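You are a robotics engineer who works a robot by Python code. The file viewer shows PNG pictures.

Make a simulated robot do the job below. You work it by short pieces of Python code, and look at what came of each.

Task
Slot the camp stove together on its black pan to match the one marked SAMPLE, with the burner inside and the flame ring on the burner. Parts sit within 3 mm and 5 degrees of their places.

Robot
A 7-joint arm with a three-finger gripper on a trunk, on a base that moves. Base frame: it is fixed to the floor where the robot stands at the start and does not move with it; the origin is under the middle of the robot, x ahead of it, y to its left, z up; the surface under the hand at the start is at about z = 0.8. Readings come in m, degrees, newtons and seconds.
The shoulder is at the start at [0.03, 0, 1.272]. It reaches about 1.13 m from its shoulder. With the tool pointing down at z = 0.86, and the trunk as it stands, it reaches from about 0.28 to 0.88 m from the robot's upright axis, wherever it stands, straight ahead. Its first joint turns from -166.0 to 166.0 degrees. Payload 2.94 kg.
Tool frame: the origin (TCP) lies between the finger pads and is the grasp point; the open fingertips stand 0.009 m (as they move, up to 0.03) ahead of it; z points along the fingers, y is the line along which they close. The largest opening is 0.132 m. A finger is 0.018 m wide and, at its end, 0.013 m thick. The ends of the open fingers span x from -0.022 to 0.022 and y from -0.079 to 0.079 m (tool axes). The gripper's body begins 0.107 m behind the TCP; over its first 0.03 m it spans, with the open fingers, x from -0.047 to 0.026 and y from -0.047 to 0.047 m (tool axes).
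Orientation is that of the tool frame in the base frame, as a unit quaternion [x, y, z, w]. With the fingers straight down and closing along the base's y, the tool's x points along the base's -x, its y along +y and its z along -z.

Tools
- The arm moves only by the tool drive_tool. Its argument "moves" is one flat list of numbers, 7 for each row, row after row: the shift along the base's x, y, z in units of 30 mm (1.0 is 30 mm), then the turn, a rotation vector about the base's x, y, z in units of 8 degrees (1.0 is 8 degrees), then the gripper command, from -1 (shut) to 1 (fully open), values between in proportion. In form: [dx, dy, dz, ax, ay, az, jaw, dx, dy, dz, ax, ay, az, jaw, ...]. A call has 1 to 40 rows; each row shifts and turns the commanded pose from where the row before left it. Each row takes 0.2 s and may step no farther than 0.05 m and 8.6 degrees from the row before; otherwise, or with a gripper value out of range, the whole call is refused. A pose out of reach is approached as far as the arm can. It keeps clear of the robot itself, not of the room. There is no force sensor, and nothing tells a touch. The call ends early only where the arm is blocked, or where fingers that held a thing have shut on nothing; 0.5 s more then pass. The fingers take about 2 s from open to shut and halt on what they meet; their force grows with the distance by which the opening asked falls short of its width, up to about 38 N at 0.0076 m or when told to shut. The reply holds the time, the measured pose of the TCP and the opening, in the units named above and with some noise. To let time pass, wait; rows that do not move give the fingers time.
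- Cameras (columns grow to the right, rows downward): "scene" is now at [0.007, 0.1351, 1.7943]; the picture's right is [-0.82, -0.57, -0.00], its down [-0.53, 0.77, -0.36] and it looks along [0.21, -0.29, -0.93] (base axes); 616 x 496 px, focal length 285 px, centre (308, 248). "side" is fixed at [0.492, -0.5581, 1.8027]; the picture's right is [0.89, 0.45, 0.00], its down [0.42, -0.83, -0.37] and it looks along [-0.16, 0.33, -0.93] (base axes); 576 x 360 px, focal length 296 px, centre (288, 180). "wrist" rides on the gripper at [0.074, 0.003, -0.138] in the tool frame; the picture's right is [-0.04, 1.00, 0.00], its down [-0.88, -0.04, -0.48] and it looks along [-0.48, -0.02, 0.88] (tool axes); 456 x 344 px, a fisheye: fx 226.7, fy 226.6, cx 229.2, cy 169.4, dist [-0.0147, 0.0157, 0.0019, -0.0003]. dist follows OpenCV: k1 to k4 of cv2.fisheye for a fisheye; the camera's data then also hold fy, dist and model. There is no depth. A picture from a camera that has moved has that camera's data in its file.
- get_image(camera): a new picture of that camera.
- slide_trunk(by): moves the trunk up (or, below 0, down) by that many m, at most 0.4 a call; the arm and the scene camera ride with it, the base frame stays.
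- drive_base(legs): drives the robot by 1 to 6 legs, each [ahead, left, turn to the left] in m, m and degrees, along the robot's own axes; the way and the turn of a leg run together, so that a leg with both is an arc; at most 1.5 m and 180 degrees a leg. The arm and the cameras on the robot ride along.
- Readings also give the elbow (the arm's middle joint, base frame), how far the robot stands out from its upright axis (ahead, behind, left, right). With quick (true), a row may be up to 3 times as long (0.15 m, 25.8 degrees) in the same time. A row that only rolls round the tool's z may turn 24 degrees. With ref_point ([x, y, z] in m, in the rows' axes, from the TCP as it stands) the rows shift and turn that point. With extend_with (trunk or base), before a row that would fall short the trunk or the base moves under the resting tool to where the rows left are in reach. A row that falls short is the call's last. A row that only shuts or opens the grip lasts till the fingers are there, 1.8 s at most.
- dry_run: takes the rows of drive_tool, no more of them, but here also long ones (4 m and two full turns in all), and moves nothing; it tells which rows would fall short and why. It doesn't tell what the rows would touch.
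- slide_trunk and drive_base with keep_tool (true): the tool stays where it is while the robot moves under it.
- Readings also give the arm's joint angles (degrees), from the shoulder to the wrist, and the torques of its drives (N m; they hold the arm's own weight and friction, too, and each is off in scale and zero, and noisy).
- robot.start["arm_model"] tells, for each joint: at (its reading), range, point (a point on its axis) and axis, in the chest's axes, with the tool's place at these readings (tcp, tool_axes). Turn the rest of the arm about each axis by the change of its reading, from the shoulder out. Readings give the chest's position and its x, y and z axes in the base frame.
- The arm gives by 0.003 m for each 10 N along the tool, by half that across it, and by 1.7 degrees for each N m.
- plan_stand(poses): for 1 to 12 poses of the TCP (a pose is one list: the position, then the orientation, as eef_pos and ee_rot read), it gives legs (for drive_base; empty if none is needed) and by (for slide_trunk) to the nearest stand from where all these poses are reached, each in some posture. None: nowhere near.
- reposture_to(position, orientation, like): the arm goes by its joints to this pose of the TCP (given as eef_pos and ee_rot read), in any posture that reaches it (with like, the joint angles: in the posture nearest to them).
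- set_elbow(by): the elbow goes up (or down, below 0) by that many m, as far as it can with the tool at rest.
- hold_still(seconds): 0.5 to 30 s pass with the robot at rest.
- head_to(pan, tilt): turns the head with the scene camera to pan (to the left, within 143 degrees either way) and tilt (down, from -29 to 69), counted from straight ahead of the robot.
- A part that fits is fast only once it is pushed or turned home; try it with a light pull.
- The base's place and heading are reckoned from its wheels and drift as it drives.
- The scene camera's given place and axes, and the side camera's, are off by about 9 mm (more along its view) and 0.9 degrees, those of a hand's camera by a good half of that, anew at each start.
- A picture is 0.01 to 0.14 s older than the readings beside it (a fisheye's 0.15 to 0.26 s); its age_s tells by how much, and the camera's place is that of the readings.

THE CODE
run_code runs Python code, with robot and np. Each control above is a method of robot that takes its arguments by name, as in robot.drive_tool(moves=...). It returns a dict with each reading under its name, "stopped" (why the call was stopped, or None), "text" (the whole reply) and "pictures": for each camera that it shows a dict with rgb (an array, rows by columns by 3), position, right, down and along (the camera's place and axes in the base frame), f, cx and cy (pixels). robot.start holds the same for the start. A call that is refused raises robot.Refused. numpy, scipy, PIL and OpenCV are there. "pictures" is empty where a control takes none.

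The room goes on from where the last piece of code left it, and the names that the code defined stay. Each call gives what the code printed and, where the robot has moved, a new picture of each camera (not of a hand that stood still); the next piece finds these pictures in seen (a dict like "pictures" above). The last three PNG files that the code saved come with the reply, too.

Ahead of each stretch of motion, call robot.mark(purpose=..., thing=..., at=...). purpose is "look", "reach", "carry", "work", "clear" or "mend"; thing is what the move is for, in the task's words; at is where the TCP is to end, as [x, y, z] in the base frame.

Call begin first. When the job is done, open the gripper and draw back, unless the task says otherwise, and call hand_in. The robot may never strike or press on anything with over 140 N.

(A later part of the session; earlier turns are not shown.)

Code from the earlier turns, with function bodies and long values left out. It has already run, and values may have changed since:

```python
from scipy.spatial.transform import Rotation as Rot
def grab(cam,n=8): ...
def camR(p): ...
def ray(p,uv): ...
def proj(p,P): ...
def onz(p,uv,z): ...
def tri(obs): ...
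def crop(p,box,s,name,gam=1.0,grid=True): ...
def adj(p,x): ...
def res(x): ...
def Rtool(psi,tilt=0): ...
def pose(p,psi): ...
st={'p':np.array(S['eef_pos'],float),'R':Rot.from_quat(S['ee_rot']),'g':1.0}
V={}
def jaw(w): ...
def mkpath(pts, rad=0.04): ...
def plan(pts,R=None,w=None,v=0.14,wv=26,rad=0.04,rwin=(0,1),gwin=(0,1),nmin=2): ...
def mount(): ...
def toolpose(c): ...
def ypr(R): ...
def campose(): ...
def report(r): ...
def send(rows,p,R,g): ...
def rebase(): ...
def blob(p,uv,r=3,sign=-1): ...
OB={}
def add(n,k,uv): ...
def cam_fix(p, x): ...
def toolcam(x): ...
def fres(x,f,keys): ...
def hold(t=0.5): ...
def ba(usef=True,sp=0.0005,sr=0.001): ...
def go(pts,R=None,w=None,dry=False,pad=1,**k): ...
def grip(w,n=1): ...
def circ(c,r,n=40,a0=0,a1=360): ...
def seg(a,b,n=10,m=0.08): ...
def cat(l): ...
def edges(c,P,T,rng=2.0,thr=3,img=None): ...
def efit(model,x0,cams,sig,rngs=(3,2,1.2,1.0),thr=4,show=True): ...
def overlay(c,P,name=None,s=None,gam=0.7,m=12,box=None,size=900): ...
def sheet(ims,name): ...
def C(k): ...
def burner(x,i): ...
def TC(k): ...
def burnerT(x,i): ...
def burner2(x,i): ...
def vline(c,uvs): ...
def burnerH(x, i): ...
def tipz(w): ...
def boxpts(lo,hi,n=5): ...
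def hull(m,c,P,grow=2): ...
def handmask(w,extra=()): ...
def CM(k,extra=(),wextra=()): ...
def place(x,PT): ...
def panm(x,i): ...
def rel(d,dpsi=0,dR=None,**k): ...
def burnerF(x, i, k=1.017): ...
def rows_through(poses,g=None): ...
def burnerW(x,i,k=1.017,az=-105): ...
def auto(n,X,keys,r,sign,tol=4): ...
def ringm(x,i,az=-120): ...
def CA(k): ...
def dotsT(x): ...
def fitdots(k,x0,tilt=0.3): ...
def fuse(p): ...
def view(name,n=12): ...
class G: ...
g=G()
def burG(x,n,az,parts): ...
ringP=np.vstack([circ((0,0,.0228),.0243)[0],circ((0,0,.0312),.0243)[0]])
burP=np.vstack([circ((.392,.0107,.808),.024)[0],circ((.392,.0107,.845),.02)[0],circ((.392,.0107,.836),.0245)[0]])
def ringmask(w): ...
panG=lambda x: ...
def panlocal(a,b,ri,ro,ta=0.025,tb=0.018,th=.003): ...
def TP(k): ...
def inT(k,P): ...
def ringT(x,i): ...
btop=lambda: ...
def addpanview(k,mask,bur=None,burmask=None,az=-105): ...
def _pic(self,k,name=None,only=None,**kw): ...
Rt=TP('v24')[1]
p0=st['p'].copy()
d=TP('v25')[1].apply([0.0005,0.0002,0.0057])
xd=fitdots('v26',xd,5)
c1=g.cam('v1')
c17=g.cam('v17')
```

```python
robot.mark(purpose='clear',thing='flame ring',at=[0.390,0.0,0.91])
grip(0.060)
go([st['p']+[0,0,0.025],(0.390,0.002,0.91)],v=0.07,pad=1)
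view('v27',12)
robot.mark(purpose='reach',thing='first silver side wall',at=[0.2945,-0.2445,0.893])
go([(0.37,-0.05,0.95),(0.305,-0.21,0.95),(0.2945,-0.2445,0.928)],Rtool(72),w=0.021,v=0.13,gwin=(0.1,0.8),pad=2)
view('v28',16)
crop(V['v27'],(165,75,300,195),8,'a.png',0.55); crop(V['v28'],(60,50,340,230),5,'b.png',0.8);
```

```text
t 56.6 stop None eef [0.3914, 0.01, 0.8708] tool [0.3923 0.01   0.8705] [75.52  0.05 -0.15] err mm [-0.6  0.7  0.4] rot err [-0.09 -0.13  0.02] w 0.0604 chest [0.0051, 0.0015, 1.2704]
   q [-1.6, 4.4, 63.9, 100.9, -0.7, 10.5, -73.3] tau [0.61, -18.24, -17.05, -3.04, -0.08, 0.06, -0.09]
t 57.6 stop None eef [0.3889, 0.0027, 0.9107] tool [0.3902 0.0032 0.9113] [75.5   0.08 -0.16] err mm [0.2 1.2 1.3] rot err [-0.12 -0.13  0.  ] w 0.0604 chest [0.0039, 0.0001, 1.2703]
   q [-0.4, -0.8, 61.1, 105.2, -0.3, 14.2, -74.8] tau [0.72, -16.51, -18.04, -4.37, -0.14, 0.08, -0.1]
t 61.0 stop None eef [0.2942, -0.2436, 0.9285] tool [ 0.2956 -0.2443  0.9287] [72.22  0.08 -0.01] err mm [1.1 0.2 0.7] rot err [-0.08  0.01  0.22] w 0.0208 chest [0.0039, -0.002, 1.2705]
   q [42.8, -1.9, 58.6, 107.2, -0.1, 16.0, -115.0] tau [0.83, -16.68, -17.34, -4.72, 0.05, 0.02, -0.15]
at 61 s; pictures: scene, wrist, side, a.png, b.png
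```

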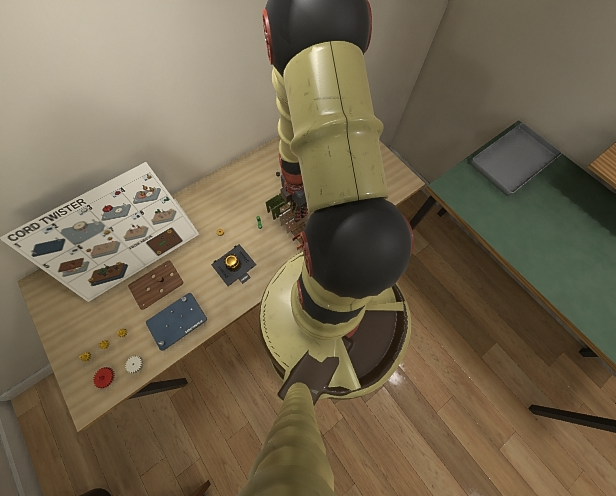

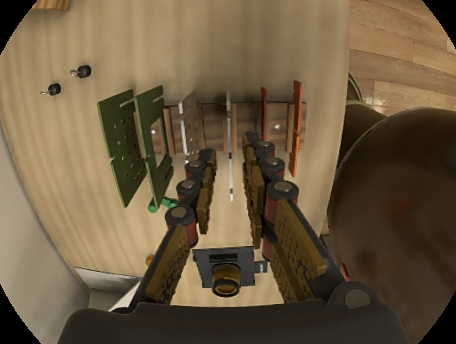

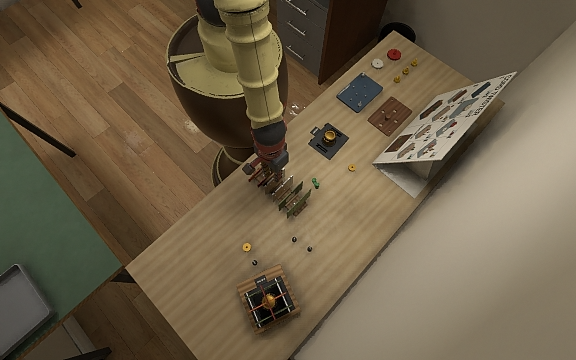

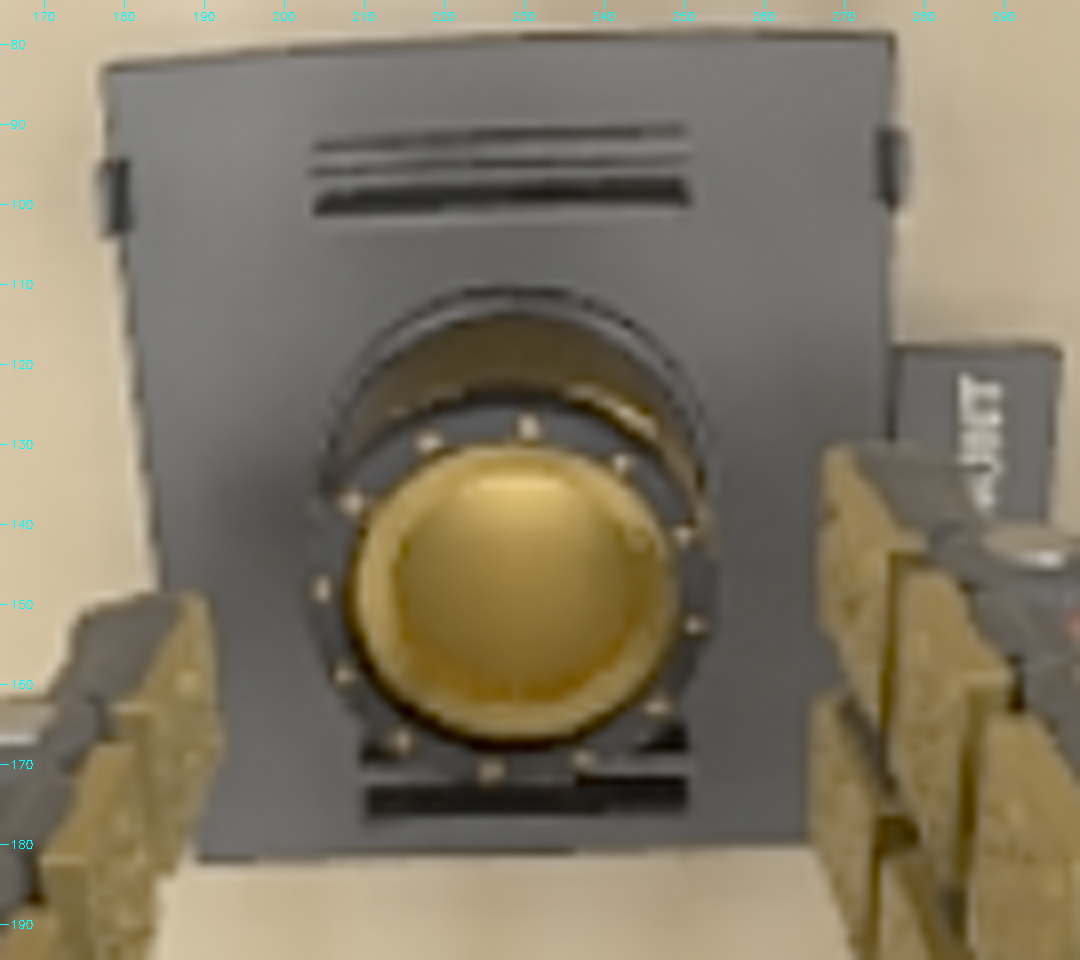

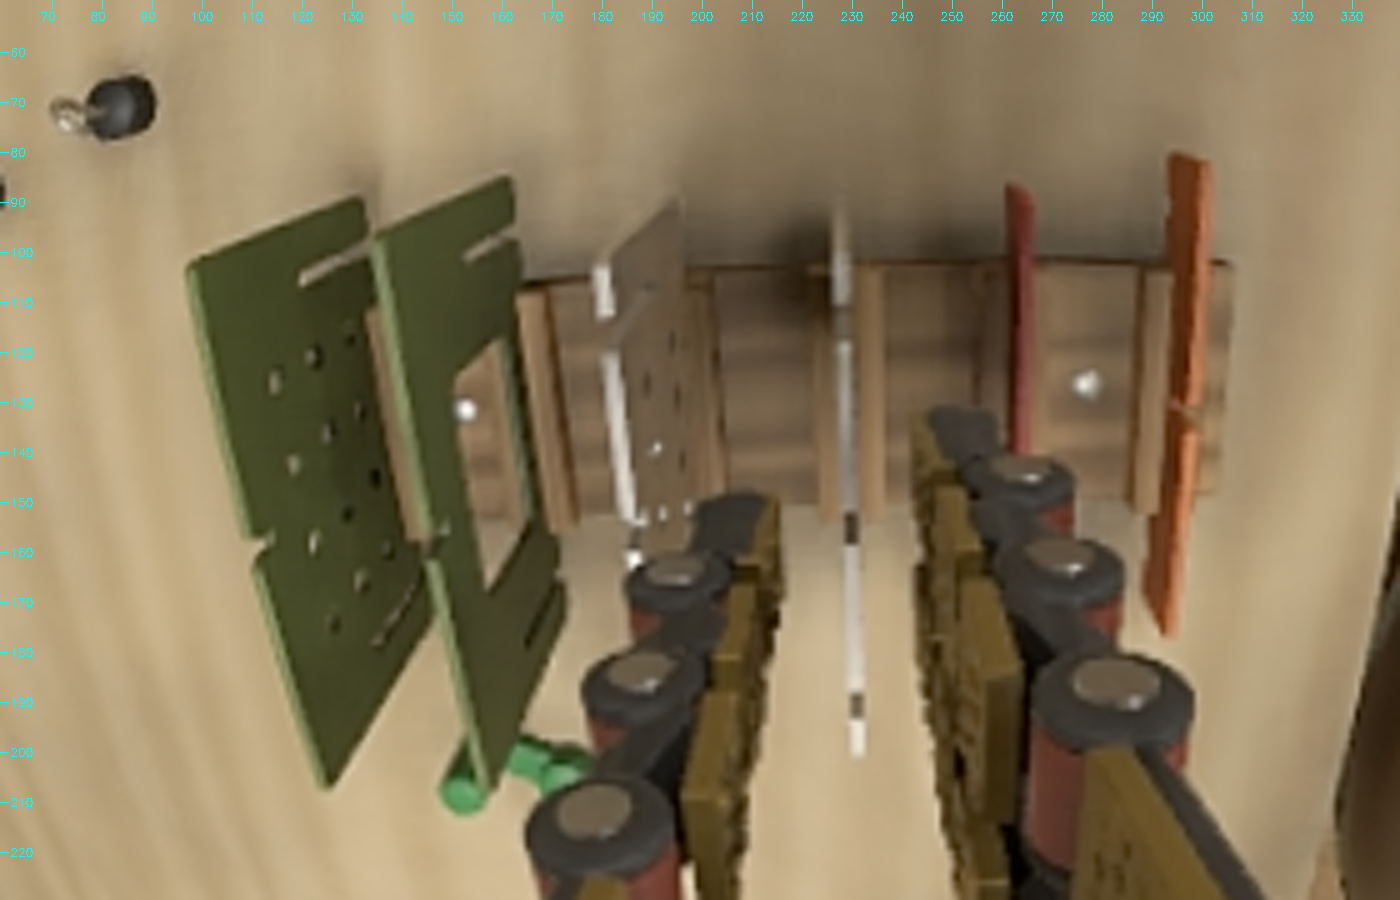

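```python
def pR(x): return Rot.from_euler('ZXY',[x[3],x[4],x[5] if len(x)>5 else 0],degrees=True)
def pplace(x,PT): Rp=pR(x); return Rp.apply(PT[0])+x[:3],Rp.apply(PT[1])
def topface(segs,t,step=0.004,skip=()):
    l=[]
    for i,(a,b) in enumerate(segs):
        n=max(1,int(round(abs(b-a)/0.01)*2))
        for s in(-1,1): l.append(seg((a,s*t/2,0),(b,s*t/2,0),n,0.3 if n<3 else 0.1))
        for j,u in enumerate((a,b)):
            if 2*i+j not in skip: l.append(seg((u,-t/2,0),(u,t/2,0),2,.45))
    return cat(l)
def silh(x,edges2d,t,campos,x_ref=None):
    cl=pR(x_ref).inv().apply(campos-x_ref[:3]); l=[]
    for (a,b,n),(a0,b0,_) in edges2d:
        d=np.array(b0)-a0; m=np.array([-d[1],d[0]]); vis=(np.array([cl[0],cl[2]])-a0)@m>0
        y=np.sign(cl[1])*t/2*(-1 if vis else 1); l.append(seg((a[0],y,a[1]),(b[0],y,b[1]),n,0.12 if n>3 else 0.35))
    return pplace(x,cat(l))
# outlines run clockwise in (u,z): outward normal is left of the direction
def out_green(s,H):
    L,us,ws,wn,hs=s[:5]
    return [((-L,0),(-wn,0),10),((wn,0),(L,0),10),((L,0),(L,-H),10),((L,-H),(us+.003,-H),2),((us-.003,-H),(.03,-H),2),((-.03,-H),(-us+.003,-H),2),((-us-.003,-H),(-L,-H),2),((-L,-H),(-L,0),10),
      ((-us+ws,-H+.008),(-us+ws,-H+hs),5),((-us-ws,-H+hs),(-us-ws,-H+.008),5)]
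def out_rect(L,H): return [((-L,0),(-.004,0),8),((.004,0),(L,0),8),((L,0),(L,-H),3),((L,-H),(.03,-H),4),((-.03,-H),(-L,-H),4),((-L,-H),(-L,0),3)]
def silver_top(s,t): L,us,ws,wn=s[:4]; return topface([(-L,-us-ws),(-us+ws,-wn),(wn,us-ws),(us+ws,L)],t)
def pbox(x,L,H,t=0.003): return pR(x).apply(boxpts((-L,-t/2,-H),(L,t/2,0),7))+x[:3]
g.par('t',[.003],.0005); g.par('HH',[.08],.004); g.par('ss',[.049,.036,.003,.0025],[.002,.002,.001,.001]); g.par('gs',[.057,.045,.0018,.0025,.04],[.002,.002,.0005,.0001,.0001])
g.par('bar',[.057,.049,.03],[.003,.003,.005]); g.par('rk',[.807],.003)
nr=np.array([np.cos(np.radians(-18)),np.sin(np.radians(-18))])
for n,c,z in(('s1',(.2945,-.2445),.887),('s2',(.3313,-.2545),.887),('g1',(.3678,-.2655),.887),('g2',(.404,-.277),.887),('red',(.2585,-.2325),.837),('org',(.2225,-.2215),.837)): g.par(n,[*c,z,72,0],[.004,.004,.005,2,2])
g.gen('rack',lambda x:[(x[n][2]-(x['HH'][0] if n[1] in'12' else x['bar'][2])-x['rk'][0])/0.0001 for n in('s1','s2','g1','g2','red','org')]+[(x[n][3]-x['s1'][3])/0.5 for n in('s2','g1','g2','red','org')],['s1','s2','g1','g2','red','org','HH','bar','rk'])
def dims(n,x=None):
    x=x or g.x
    return {'s':(x['ss'][0],x['HH'][0]),'g':(x['gs'][0],x['HH'][0]),'o':(x['bar'][0],x['bar'][2]),'r':(x['bar'][1],x['bar'][2])}[n[0].lower()]
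def omask(k,occ,extra=(),wextra=()):
    c=g.cam(k); m=handmask(V[k]['w'],extra).astype(np.uint8)
    for n in occ: hull(m,c,pbox(g.x[n],*dims(n)),1)
    for P in wextra: hull(m,c,P,1)
    return m>0
def add_sil(n,k,occ=(),extra=(),thr=10,wextra=()):
    cp=g.cam(k)['position']; xr_=g.x[n].copy()
    o=(lambda x:out_green(x['gs'],x['HH'][0])) if n[0] in'gG' else (lambda x:out_rect(*dims(n,x)))
    o0=o(g.x); g.edge(n+'sil',k,lambda x:silh(x[n],list(zip(o(x),o0)),x['t'][0],cp,xr_),[n,'t','HH','gs','ss','bar'],omask(k,occ,extra,wextra),thr=thr)
def add_stop(n,k,occ=(),extra=()): g.edge(n+'top',k,lambda x:pplace(x[n],silver_top(x['ss'],x['tw'][0])),[n,'tw','ss'],omask(k,occ,extra),thr=25)
g.par('tw',[.0033],.0005)
g.par('d_v27',np.zeros(6),[.0007]*3+[.0012]*3); burP=np.vstack([circ((.3917,.0101,.808),.024)[0],circ((.3917,.0101,.847),.025)[0]])
addpanview('v27',CM('v27',wextra=[burP])['mask']); addpanview('v28',CM('v28',wextra=[burP])['mask']); g.T.pop(('y2','v28'),None)
for k in('v17','v28'):
    add_stop('s1',k); add_stop('s2',k); add_sil('g1',k); add_sil('g2',k,['g1']); add_sil('red',k); add_sil('org',k)
add_stop('s1','v1'); add_stop('s2','v1')
for n in('g1','g2','red','org'): add_sil(n,'v1')
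for n in('g1','g2'): add_sil(n,'v2')
RK=['s1','s2','g1','g2','red','org','t','tw','HH','ss','gs','bar','rk']
g.solve((2,1.5,1),free=RK); g.solve((1,1)); g.show(*RK,'H','pan','pans')
g.pic('v28','a.png',only=[a+b for a in RK for b in('top','sil')],size=1400,gam=.8); sheet([g.pic('v1',only=[a+b for a in RK for b in('top','sil')],size=900,gam=.8),g.pic('v2',size=800,gam=.8)],'b.png')
```

```text
d [ 0.6  1.8 -4.1 -0.1 -0.1  0.1]
{'pan/v27': (62, 0.21)}
miss y2 v28 [151.7977 262.6531] (np.float64(154.88), np.float64(267.22))
d [-0.2 -0.8 -0.6 -0.8  0.3 -0.1]
{'pan/v28': (21, 0.11)}
s1 [ 0.2951 -0.2424  0.8883 72.1143  0.0114] sd [0.0003 0.0004 0.0009 0.0917 1.9984]
s2 [ 0.3312 -0.254   0.8883 72.2185 -0.0914] sd [0.0003 0.0004 0.0009 0.1167 1.9815]
g1 [ 0.3675 -0.2656  0.8882 72.0636 -0.0557] sd [0.0004 0.0003 0.0009 0.083  0.1388]
g2 [ 0.4035 -0.2772  0.8883 72.1398 -0.1488] sd [0.0004 0.0003 0.0009 0.0909 0.1914]
red [ 0.2591 -0.2314  0.8356 72.1333  0.8399] sd [0.0004 0.0008 0.0018 0.1318 0.5896]
org [ 0.2231 -0.2195  0.8356 72.18    0.5612] sd [0.0005 0.0007 0.0018 0.1311 1.038 ]
t [0.0024] sd [0.0002]
tw [0.0026] sd [0.0001]
HH [0.0796] sd [0.0008]
ss [0.0475 0.036  0.0031 0.0028] sd [0.0002 0.0001 0.0001 0.0001]
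gs [0.0568 0.0439 0.0018 0.0025 0.04  ] sd [0.0002 0.0002 0.0001 0.0001 0.0001]
bar [0.0565 0.0481 0.0269] sd [0.0004 0.0007 0.0017]
rk [0.8087] sd [0.001]
H [-0.0012 -0.0039  0.0005  0.0076  0.0074 -0.0057] sd [0.0002 0.0004 0.0007 0.0009 0.0009 0.0006]
pan [  0.3923   0.0099   0.8041 -14.224 ] sd [0.0002 0.0004 0.0008 0.0566]
pans [0.0525 0.0614 0.0252 0.0272 0.0248 0.0174 0.0034] sd [0.0001 0.0001 0.0002 0.002  0.0001 0.0001 0.0002]
at 61 s; pictures: a.png, b.png
```

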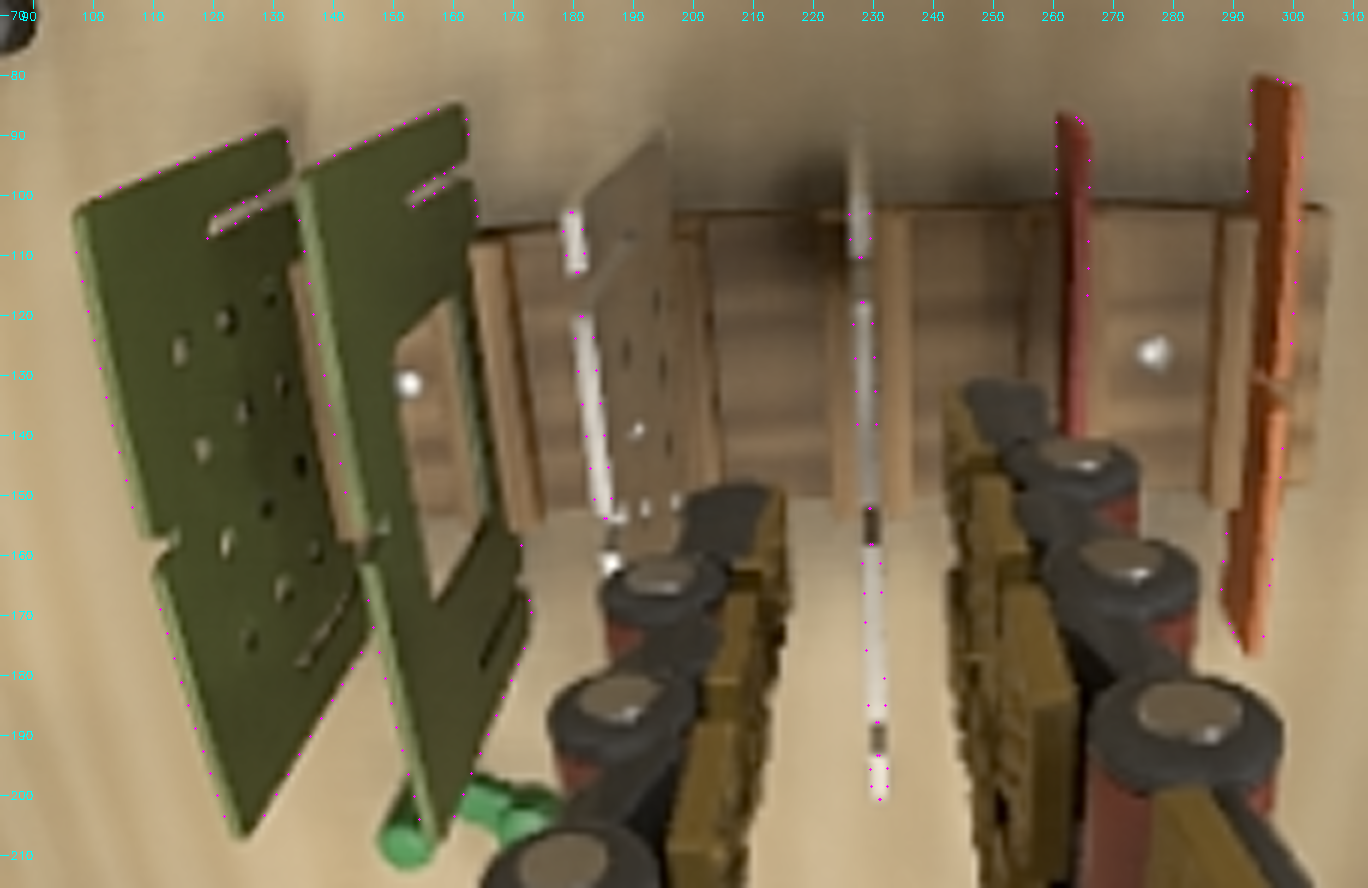

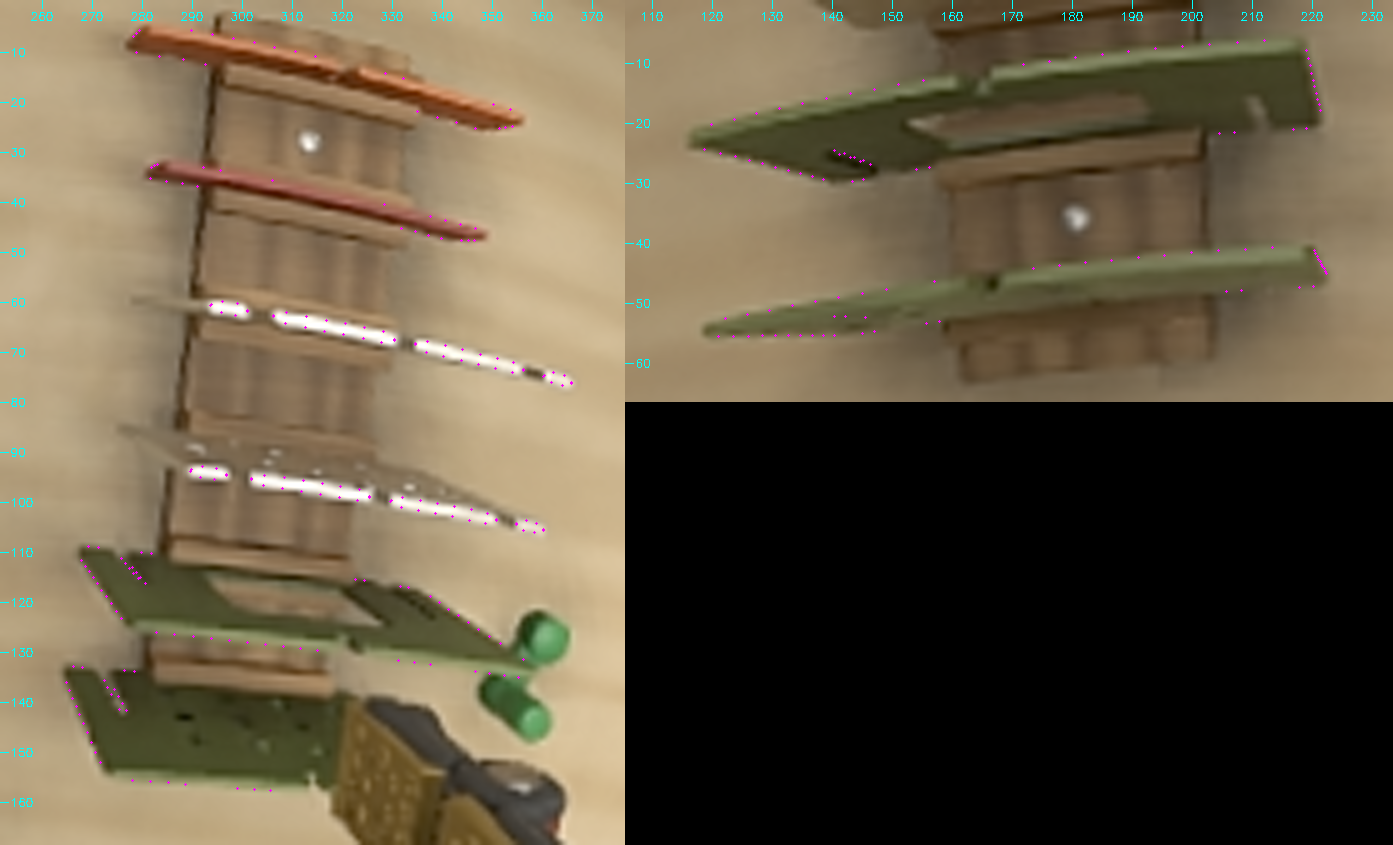

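```python
g.sg['d_v27']*=8; g.solve((1,)); HX=g.x['H']
print(inT('v28',g.x['s1'][:3]))
def addrack(k,tops=(),sils=(),extra=()):
    g.vw(k)
    for n in tops: add_stop(n,k,extra=extra)
    for n,occ in sils: add_sil(n,k,occ,extra)
    g.solve((3,1.5,1),free=['d_'+k]); print('d',np.round(g.x['d_'+k]*1000,1)); g.stats(k)
def relpose(k,x):
    p,Rt=TP(k); return inT(k,x[:3]),np.round(ypr(Rt)-[x[3],0,0],2)
go([(0.2949,-0.2427,0.894)],Rtool(72.05),v=0.05,pad=2)
view('v29',12); addrack('v29',['s1','s2'],[('g1',[]),('g2',['g1']),('org',[]),('red',[])]); print(relpose('v29',g.x['s1']))
g.pic('v29','a.png',size=1300,gam=.8);
```

```text
[-0.0029  0.0003  0.04  ]
t 62.5 stop None eef [0.2954, -0.2421, 0.8927] tool [ 0.2949 -0.2433  0.8941] [72.07  0.09 -0.01] err mm [-0.  -0.6  0.1] rot err [-0.09  0.02  0.02] w 0.0208 chest [0.0041, -0.0021, 1.2705]
   q [42.6, 2.2, 61.2, 104.3, 0.0, 12.1, -114.8] tau [0.92, -17.05, -17.41, -3.76, 0.07, -0.08, -0.2]
d [ 0.3  1.9  1.   0.5 -0.1  1.5]
{'s1top/v29': (36, 0.19), 's2top/v29': (28, 0.12), 'g1sil/v29': (57, 0.1), 'g2sil/v29': (46, 0.09), 'orgsil/v29': (25, 0.21), 'redsil/v29': (13, 0.19)}
(array([ 0.0018, -0.0002,  0.0062]), array([ 0.08,  0.03, -0.  ]))
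at 63 s; pictures: scene, wrist, side, a.png
```

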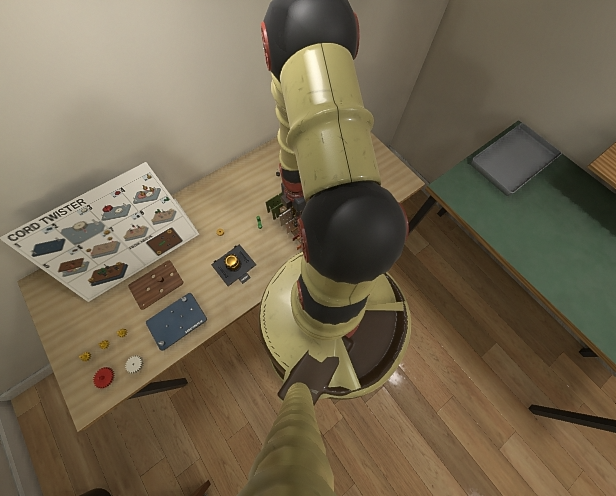

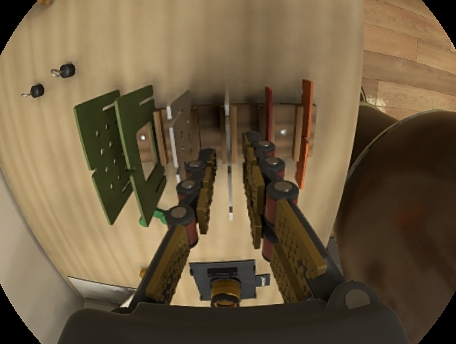

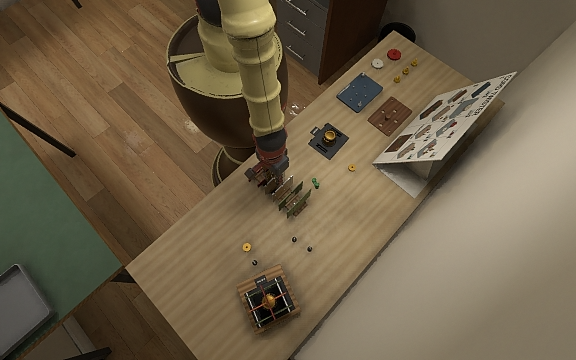

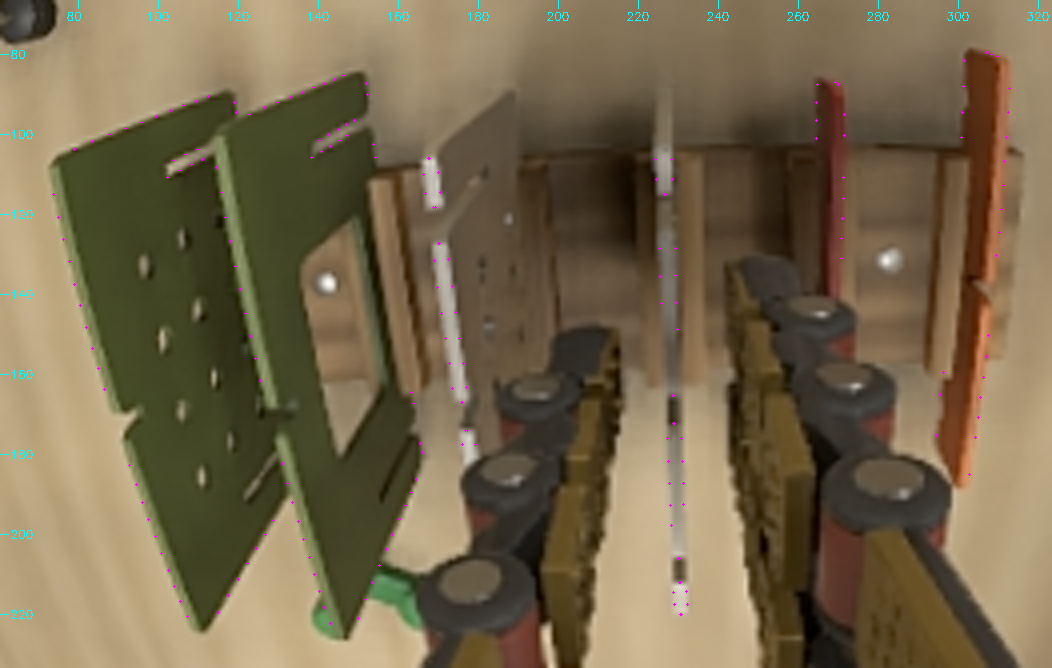

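```python
grip(0.0,2)
view('v30',12); addrack('v30',['s2'],[('g1',[]),('g2',['g1']),('org',[]),('red',[])]); print(relpose('v30',g.x['s1']))
robot.mark(purpose='carry',thing='first silver side wall',at=[0.403,0.0525,0.890])
rel([0,0,0.03],v=0.04,pad=2)
view('v31',16)
sheet([crop(V['v30'],(190,70,270,235),7,None,.7),crop(V['v31'],(190,70,270,235),7,None,.7)],'a.png')
```

```text
t 64.1 stop None eef [0.2958, -0.2423, 0.893] tool [ 0.2953 -0.2435  0.8943] [72.07  0.06  0.07] err mm [ 0.4 -0.8  0.3] rot err [-0.04  0.08  0.02] w 0.0023 chest [0.0041, -0.0022, 1.2705]
   q [42.5, 2.3, 61.1, 104.3, 0.0, 12.3, -114.8] tau [0.53, -17.8, -17.48, -3.51, -0.07, 0.06, -0.13]
d [-0.   1.4  0.3  0.  -0.   1.7]
{'s2top/v30': (38, 0.19), 'g1sil/v30': (58, 0.11), 'g2sil/v30': (47, 0.08), 'orgsil/v30': (29, 0.19), 'redsil/v30': (19, 0.21)}
(array([0.001 , 0.    , 0.0057]), array([0.09, 0.01, 0.08]))
t 65.7 stop None eef [0.2952, -0.2439, 0.9234] tool [ 0.2957 -0.244   0.923 ] [72.24 -0.03  0.06] err mm [ 0.8 -1.3 -1. ] rot err [0.05 0.05 0.19] w 0.0023 chest [0.004, -0.0021, 1.2705]
   q [42.7, -1.3, 58.8, 107.0, 0.1, 15.5, -115.1] tau [0.96, -17.38, -17.78, -4.18, 0.02, 0.12, -0.18]
at 66 s; pictures: scene, wrist, side, a.png
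```

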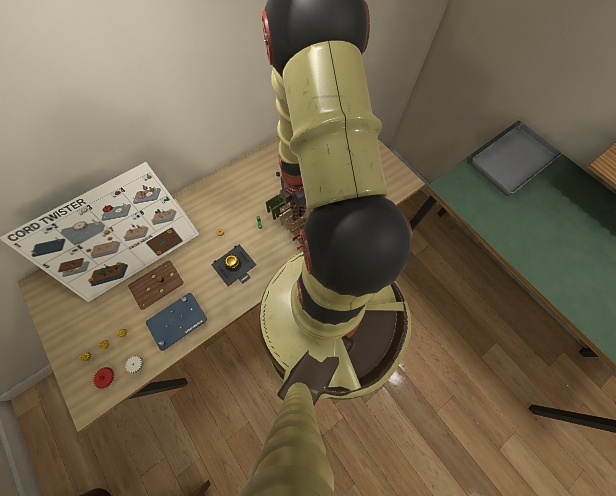

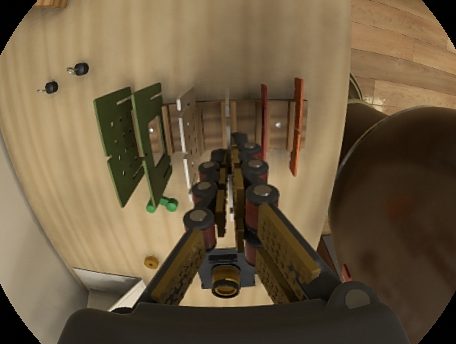

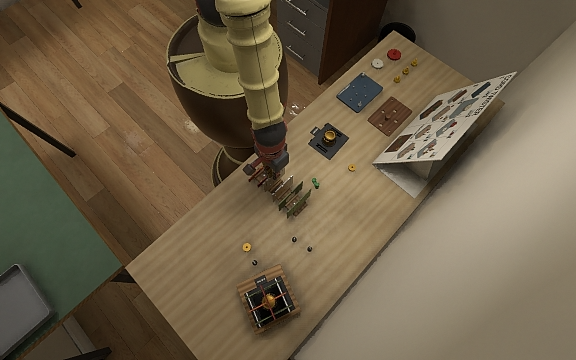

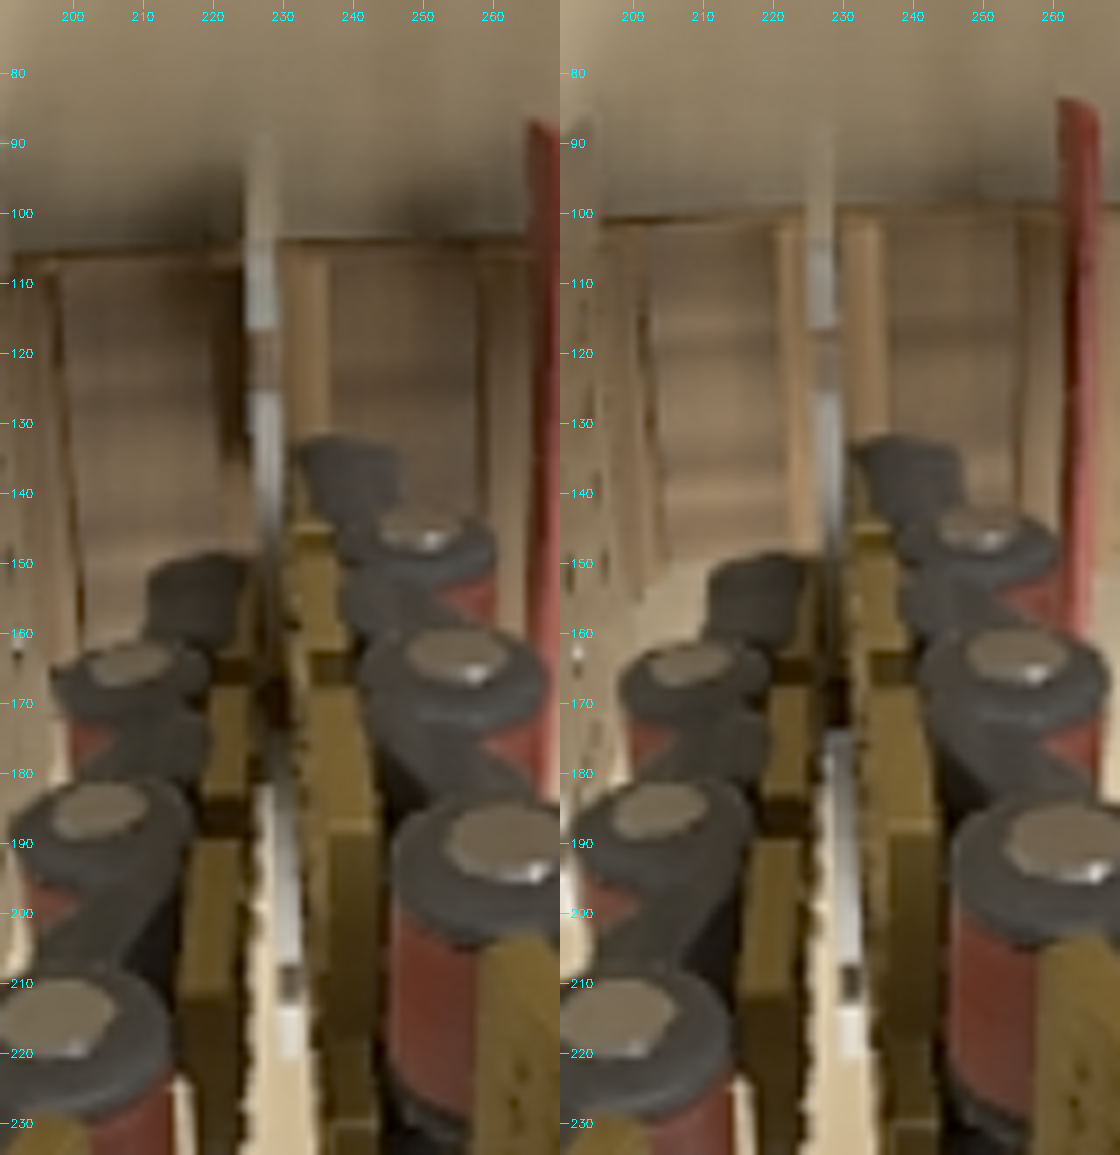

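```python
def panpt(a,b,z): return place(g.x['pan'],(np.array([[a,b,z]]),np.array([[1,0,0]])))[0][0]
u72=np.array([np.cos(np.radians(72.1)),np.sin(np.radians(72.1)),0])
hs=np.array([0.001,0,0.0057]); Rs=Rtool(g.x['pan'][3]); tg=panpt(0,0.044,0.08)-Rs.apply(hs); print(tg)
robot.mark(purpose='carry',thing='first silver side wall',at=[float(a) for a in tg])
pts=[st['p']+0.07*u72+[0,0,0.034],tg+[0,0,0.068],tg+[0,0,0.024]]
go(pts,Rs,v=0.12,rwin=(0.3,0.92),pad=2,rad=0.03,dry=True); go(pts,Rs,v=0.12,rwin=(0.3,0.92),pad=2,rad=0.03)
view('v32',20); crop(V['v32'],(100,40,290,235),7,'a.png',0.55);
```

```text
[0.4041 0.0523 0.8896]
25 every row is in reach
t 71.5 stop None eef [0.4044, 0.0549, 0.9133] tool [0.405 0.055 0.914] [-14.3   -0.18  -0.02] err mm [0.9 2.8 0.4] rot err [-0.06 -0.17 -0.08] w 0.0023 chest [0.0036, 0.0029, 1.2708]
   q [-8.2, 2.5, 57.3, 104.9, -0.1, 14.9, 22.6] tau [0.25, -18.42, -17.49, -3.89, -0.04, -0.05, -0.16]
at 71 s; pictures: scene, wrist, side, a.png
```

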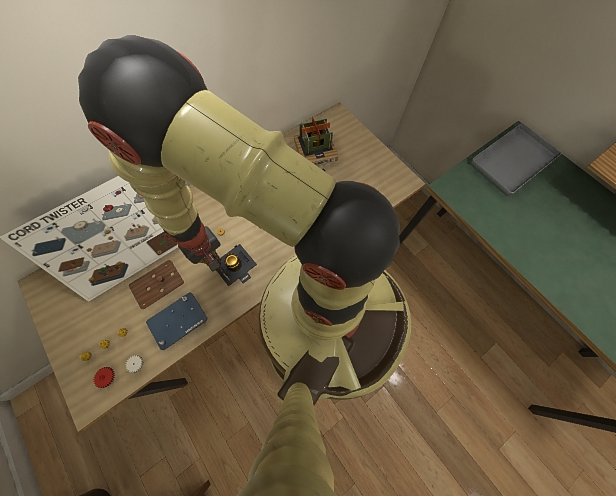

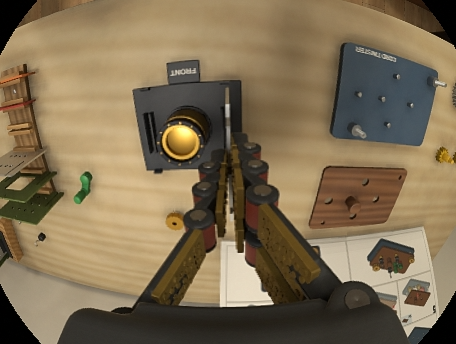

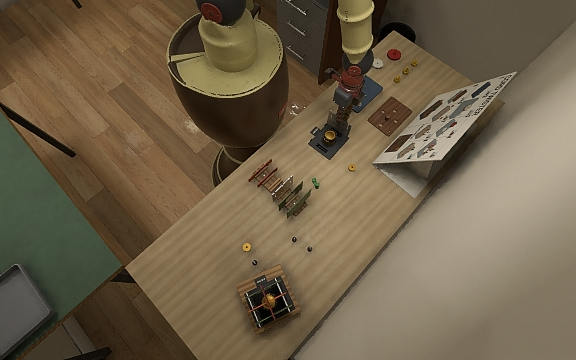

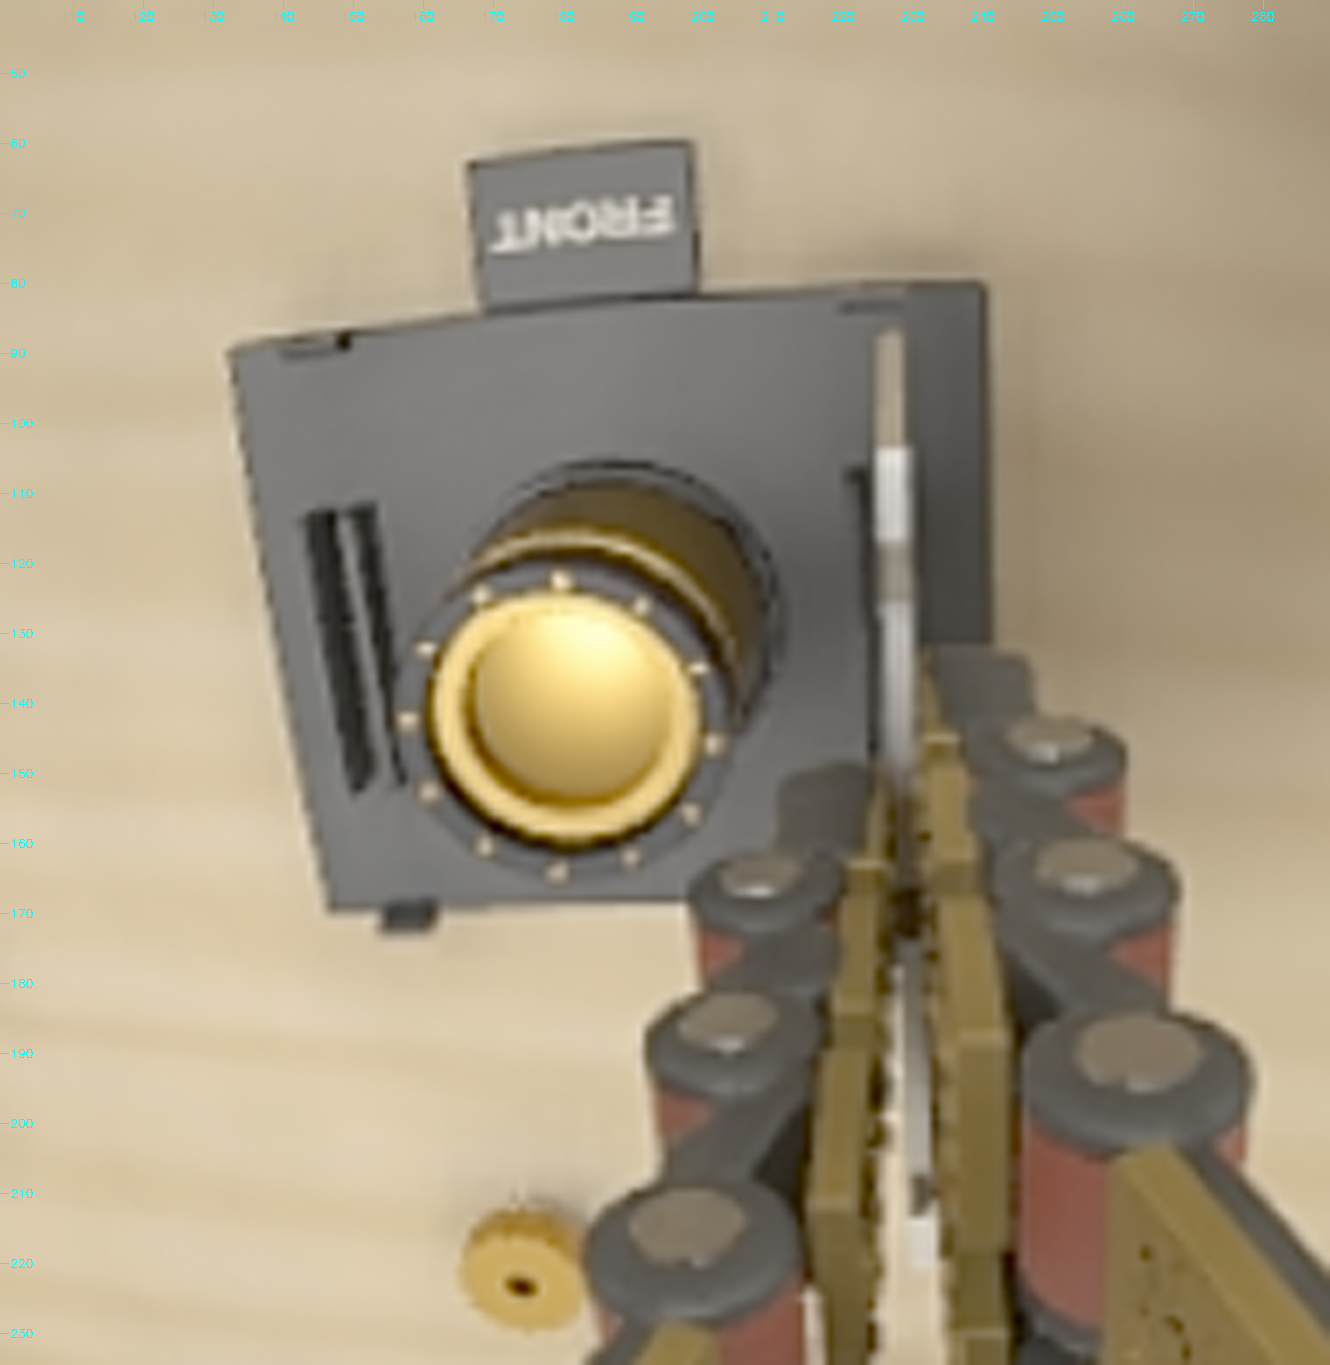

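```python
def pan_edges(s):
    a,b,ri,ro,ta,tb,th=s
    # (p0,p1,outward normal,n)
    return [((-a,-b),(a,-b),(0,-1),20),((-a,b),(-.028,b),(0,1),6),((a,b),(.028,b),(0,1),6),((-.028,b),(.028,b),(0,1),8),((a,-.034),(a,.034),(1,0),14),((a,-b),(a,-.054),(1,0),2),((a,b),(a,.054),(1,0),2),
     ((-a,-b),(-a,-.053),(-1,0),3),((-a,b),(-a,.053),(-1,0),3),((-a,-.035),(-a,-.02),(-1,0),5),((-a,.035),(-a,.02),(-1,0),5),((-a-ta,-tb),(-a-ta,tb),(-1,0),10),((-a,-tb),(-a-ta,-tb),(0,-1),6),((-a,tb),(-a-ta,tb),(0,1),6)]
def panV(k):
    cl=Rot.from_euler('z',-g.x['pan'][3],degrees=True).apply(g.cam(k)['position']-g.x['pan'][:3])[:2]
    vis=[(cl-np.array(e[0]))@np.array(e[2])>0 for e in pan_edges(g.x['pans'])]
    return lambda x:place(x['pan'],cat([seg((*e[0],-x['pans'][6]*v),(*e[1],-x['pans'][6]*v),e[3],0.12 if e[3]>6 else 0.25) for e,v in zip(pan_edges(x['pans']),vis)]))
def addpan(k,mask,y2=True,solve=True):
    g.vw(k)
    if y2:
        uv=np.round(proj(g.cam(k),g.x['Xy2'])[0]).astype(int)
        if 8<uv[0]<448 and 8<uv[1]<336 and not mask[uv[1],uv[0]]:
            auto('y2',g.x['Xy2'],[k],4,-1,3.5)
            if k in OB['y2']: g.point('y2',k,lambda x:x['Xy2'],['Xy2'],OB['y2'][k],0.3)
    g.edge('pan',k,panV(k),['pan','pans'],mask,thr=10)
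    if solve: g.solve((3,1.5,1),free=['d_'+k]); print('d',np.round(g.x['d_'+k]*1000,1)); g.stats(k)
# held plate: pose in a frame that is the tool's turned upright (x ahead, z up)
FL=Rot.from_quat([0,1,0,0])
def hplace(h,PT): P,T=pplace(h,PT); return FL.apply(P),FL.apply(T)
def endface(L,H,t,bottom=True): return cat([seg((-L,s*t/2,-.002),(-L,s*t/2,-H+.004),8 if H>.05 else 3,.1) for s in(-1,1)]+([seg((-L,-t/2,-H+.001),(-L,t/2,-H+.001),2,.45)] if bottom else []))
def heldS(h,i=0): return hplace(h,cat([silver_top(g.x['ss'],g.x['tw'][0]),endface(g.x['ss'][0],.08,g.x['tw'][0])]))
def hbox(h,L,H): return FL.apply(pbox(h,L,H))
def heldworld(k,h):
    p,Rt=TP(k); Rw=Rt*FL*pR(h); return p+(Rt*FL).apply(h[:3]),Rw
def inpan(P): return Rot.from_euler('z',-g.x['pan'][3],degrees=True).apply(np.array(P)-g.x['pan'][:3])
def panvec(v): return Rot.from_euler('z',g.x['pan'][3],degrees=True).apply(v)
def status(k,h,H=0.08):
    p,Rw=heldworld(k,h); e=(Rot.from_euler('z',-g.x['pan'][3],degrees=True)*Rw).as_euler('ZXY',degrees=True)
    b=inpan(p+Rw.apply([0,0,-H])); print('in pan (mm): top',np.round(inpan(p)*1000,2),'bottom',np.round(b*1000,2),'yaw,lean,pitch',np.round(e,2)); return b,e
h=np.array([-.001,0,-.0057,0,0,0])
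for k in('v30','v31','v32'): hh=efit(heldS,h,[TC(k)],[.001,.001,.0005,1,1,0.5],rngs=(1.5,1),thr=12)
addpan('v32',omask('v32',[],[hbox(hh,.0475,.08)],[burP])); status('v32',hh)
g.solve((1,1)); HX=g.x['H']; g.show('H','pan','pans'); hh=efit(heldS,h,[TC('v32')],[.001,.001,.0005,1,1,0.5],rngs=(1.5,1),thr=12); status('v32',hh); print(relpose('v30',g.x['s1']))
sheet([g.pic('v32',size=900,gam=.55),overlay(TC('v32'),heldS(hh)[0],size=900)],'a.png')
```

```text
fit [-0.0011  0.0001 -0.0056  0.2207 -0.5114  0.0657] 
  sd [0.0002 0.0001 0.0004 0.1119 0.229  0.3357] n [49] med px 0.12
fit [-0.0011  0.     -0.0056  0.1966  0.1213  0.0336] 
  sd [0.0002 0.0001 0.0004 0.1014 0.1587 0.3398] n [54] med px 0.13
fit [-0.0013  0.0001 -0.005   0.1981 -0.2128  0.4488] 
  sd [0.0001 0.0001 0.0003 0.1003 0.1995 0.1452] n [64] med px 0.2
d [ 0.4 -0.  -0.3  0.  -0.6  0.9]
{'pan/v32': (78, 0.1)}
in pan (mm): top [  0.02  47.02 104.42] bottom [-0.29 46.73 24.42] yaw,lean,pitch [ 0.14 -0.2   0.22]
H [-0.0013 -0.0038  0.0004  0.008   0.0076 -0.0059] sd [0.0001 0.0004 0.0007 0.0008 0.0008 0.0006]
pan [  0.3924   0.01     0.8036 -14.2251] sd [0.0002 0.0003 0.0008 0.0546]
pans [0.0526 0.0615 0.0253 0.0272 0.0248 0.0175 0.0032] sd [0.0001 0.0001 0.0002 0.002  0.0001 0.0001 0.0002]
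fit [-0.0013  0.0001 -0.0048  0.229  -0.2152  0.4473] 
  sd [0.0001 0.0001 0.0003 0.0971 0.1952 0.1458] n [64] med px 0.2
in pan (mm): top [ -0.13  47.13 105.07] bottom [-0.44 46.85 25.07] yaw,lean,pitch [ 0.17 -0.2   0.23]
(array([0.0008, 0.    , 0.0057]), array([0.04, 0.02, 0.08]))
at 71 s; pictures: a.png
```

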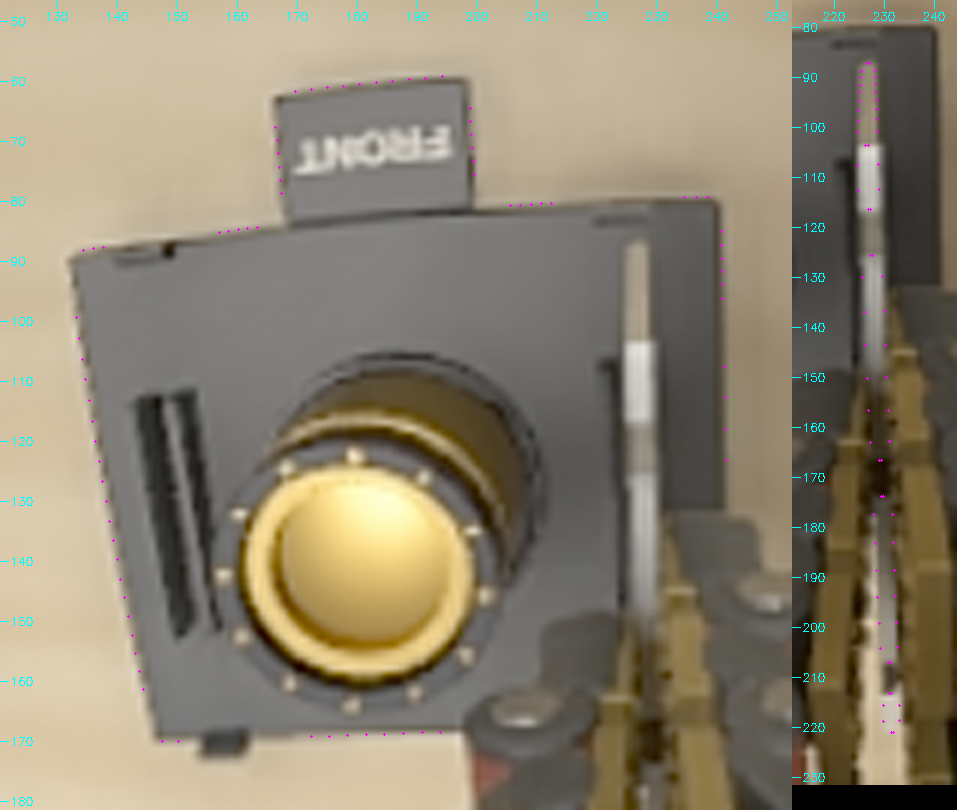

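```python
zp=g.x['pan'][2]
def bp(k,uv,z): return np.round(inpan(onz(g.cam(k),uv,zp+z))*1000,1)
print('stop',bp('v32',[(219.3,83.3),(228.7,83)],0.004), bp('v32',[(153.7,172.7),(161,172.4)],0.008))
print('rail base v15',bp('v15',[(192,94),(258.5,91.5)],0),'v11',bp('v11',[(233.7,71),(285,58.5),(298.2,131.7)],0))
for z in(0.006,0.008,0.010): print(z,'v15 tops',bp('v15',[(226,98.2),(226,101.3),(226,109.7),(226,112.3)],z)[:,1],'v22',bp('v22',[(225,86.4),(225,88.4),(225,95.3),(225,97.7)],z)[:,1])
d=panvec([0.0003,-0.0028,-0.0125]); rel([[d[0],d[1],d[2]*0.4],d],dpsi=-0.1,v=0.02,pad=2,rad=0.003)
view('v33',16); addpan('v33',omask('v33',[],[hbox(hh,.0475,.08)],[burP])); hh=efit(heldS,h,[TC('v33')],[.001,.001,.0002,1,1,0.5],rngs=(1.5,1),thr=12); status('v33',hh)
g.pic('v33','a.png',size=1000,gam=.55);
```

```text
stop [[-49.7  38.8   4. ]
 [-49.6  48.7   4. ]] [[ 52.3 -48.6   8. ]
 [ 52.2 -38.8   8. ]]
rail base v15 [[ 24.3 -49.2   0. ]
 [-24.1 -48.9   0. ]] v11 [[ 23.9 -49.    0. ]
 [-24.3 -48.4   0. ]
 [-24.3  39.3   0. ]]
0.006 v15 tops [-46.6 -44.2 -37.6 -35.5] v22 [-48.4 -46.5 -39.7 -37.3]
0.008 v15 tops [-47.4 -45.  -38.5 -36.4] v22 [-48.7 -46.7 -40.  -37.6]
0.01 v15 tops [-48.2 -45.8 -39.4 -37.3] v22 [-48.9 -47.  -40.3 -38. ]
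t 72.7 stop None eef [0.4033, 0.0509, 0.9031] tool [0.4039 0.0504 0.9015] [-14.35  -0.19  -0.07] err mm [0.1 1.  0.4] rot err [-0.11 -0.17 -0.03] w 0.0023 chest [0.0036, 0.0029, 1.2708]
   q [-7.6, 3.9, 58.1, 104.1, -0.2, 13.5, 22.2] tau [0.52, -18.6, -17.66, -4.11, -0.13, -0.07, -0.1]
d [ 0.1 -0.5 -1.1 -0.  -0.   0.8]
{'pan/v33': (77, 0.11)}
fit [-0.0012  0.0001 -0.0048  0.2445 -0.2068  0.3724] 
  sd [0.0001 0.0001 0.0003 0.1157 0.1808 0.1534] n [60] med px 0.2
in pan (mm): top [-0.09 42.01 92.82] bottom [-0.33 41.68 12.82] yaw,lean,pitch [ 0.16 -0.24  0.17]
at 73 s; pictures: scene, wrist, side, a.png
```

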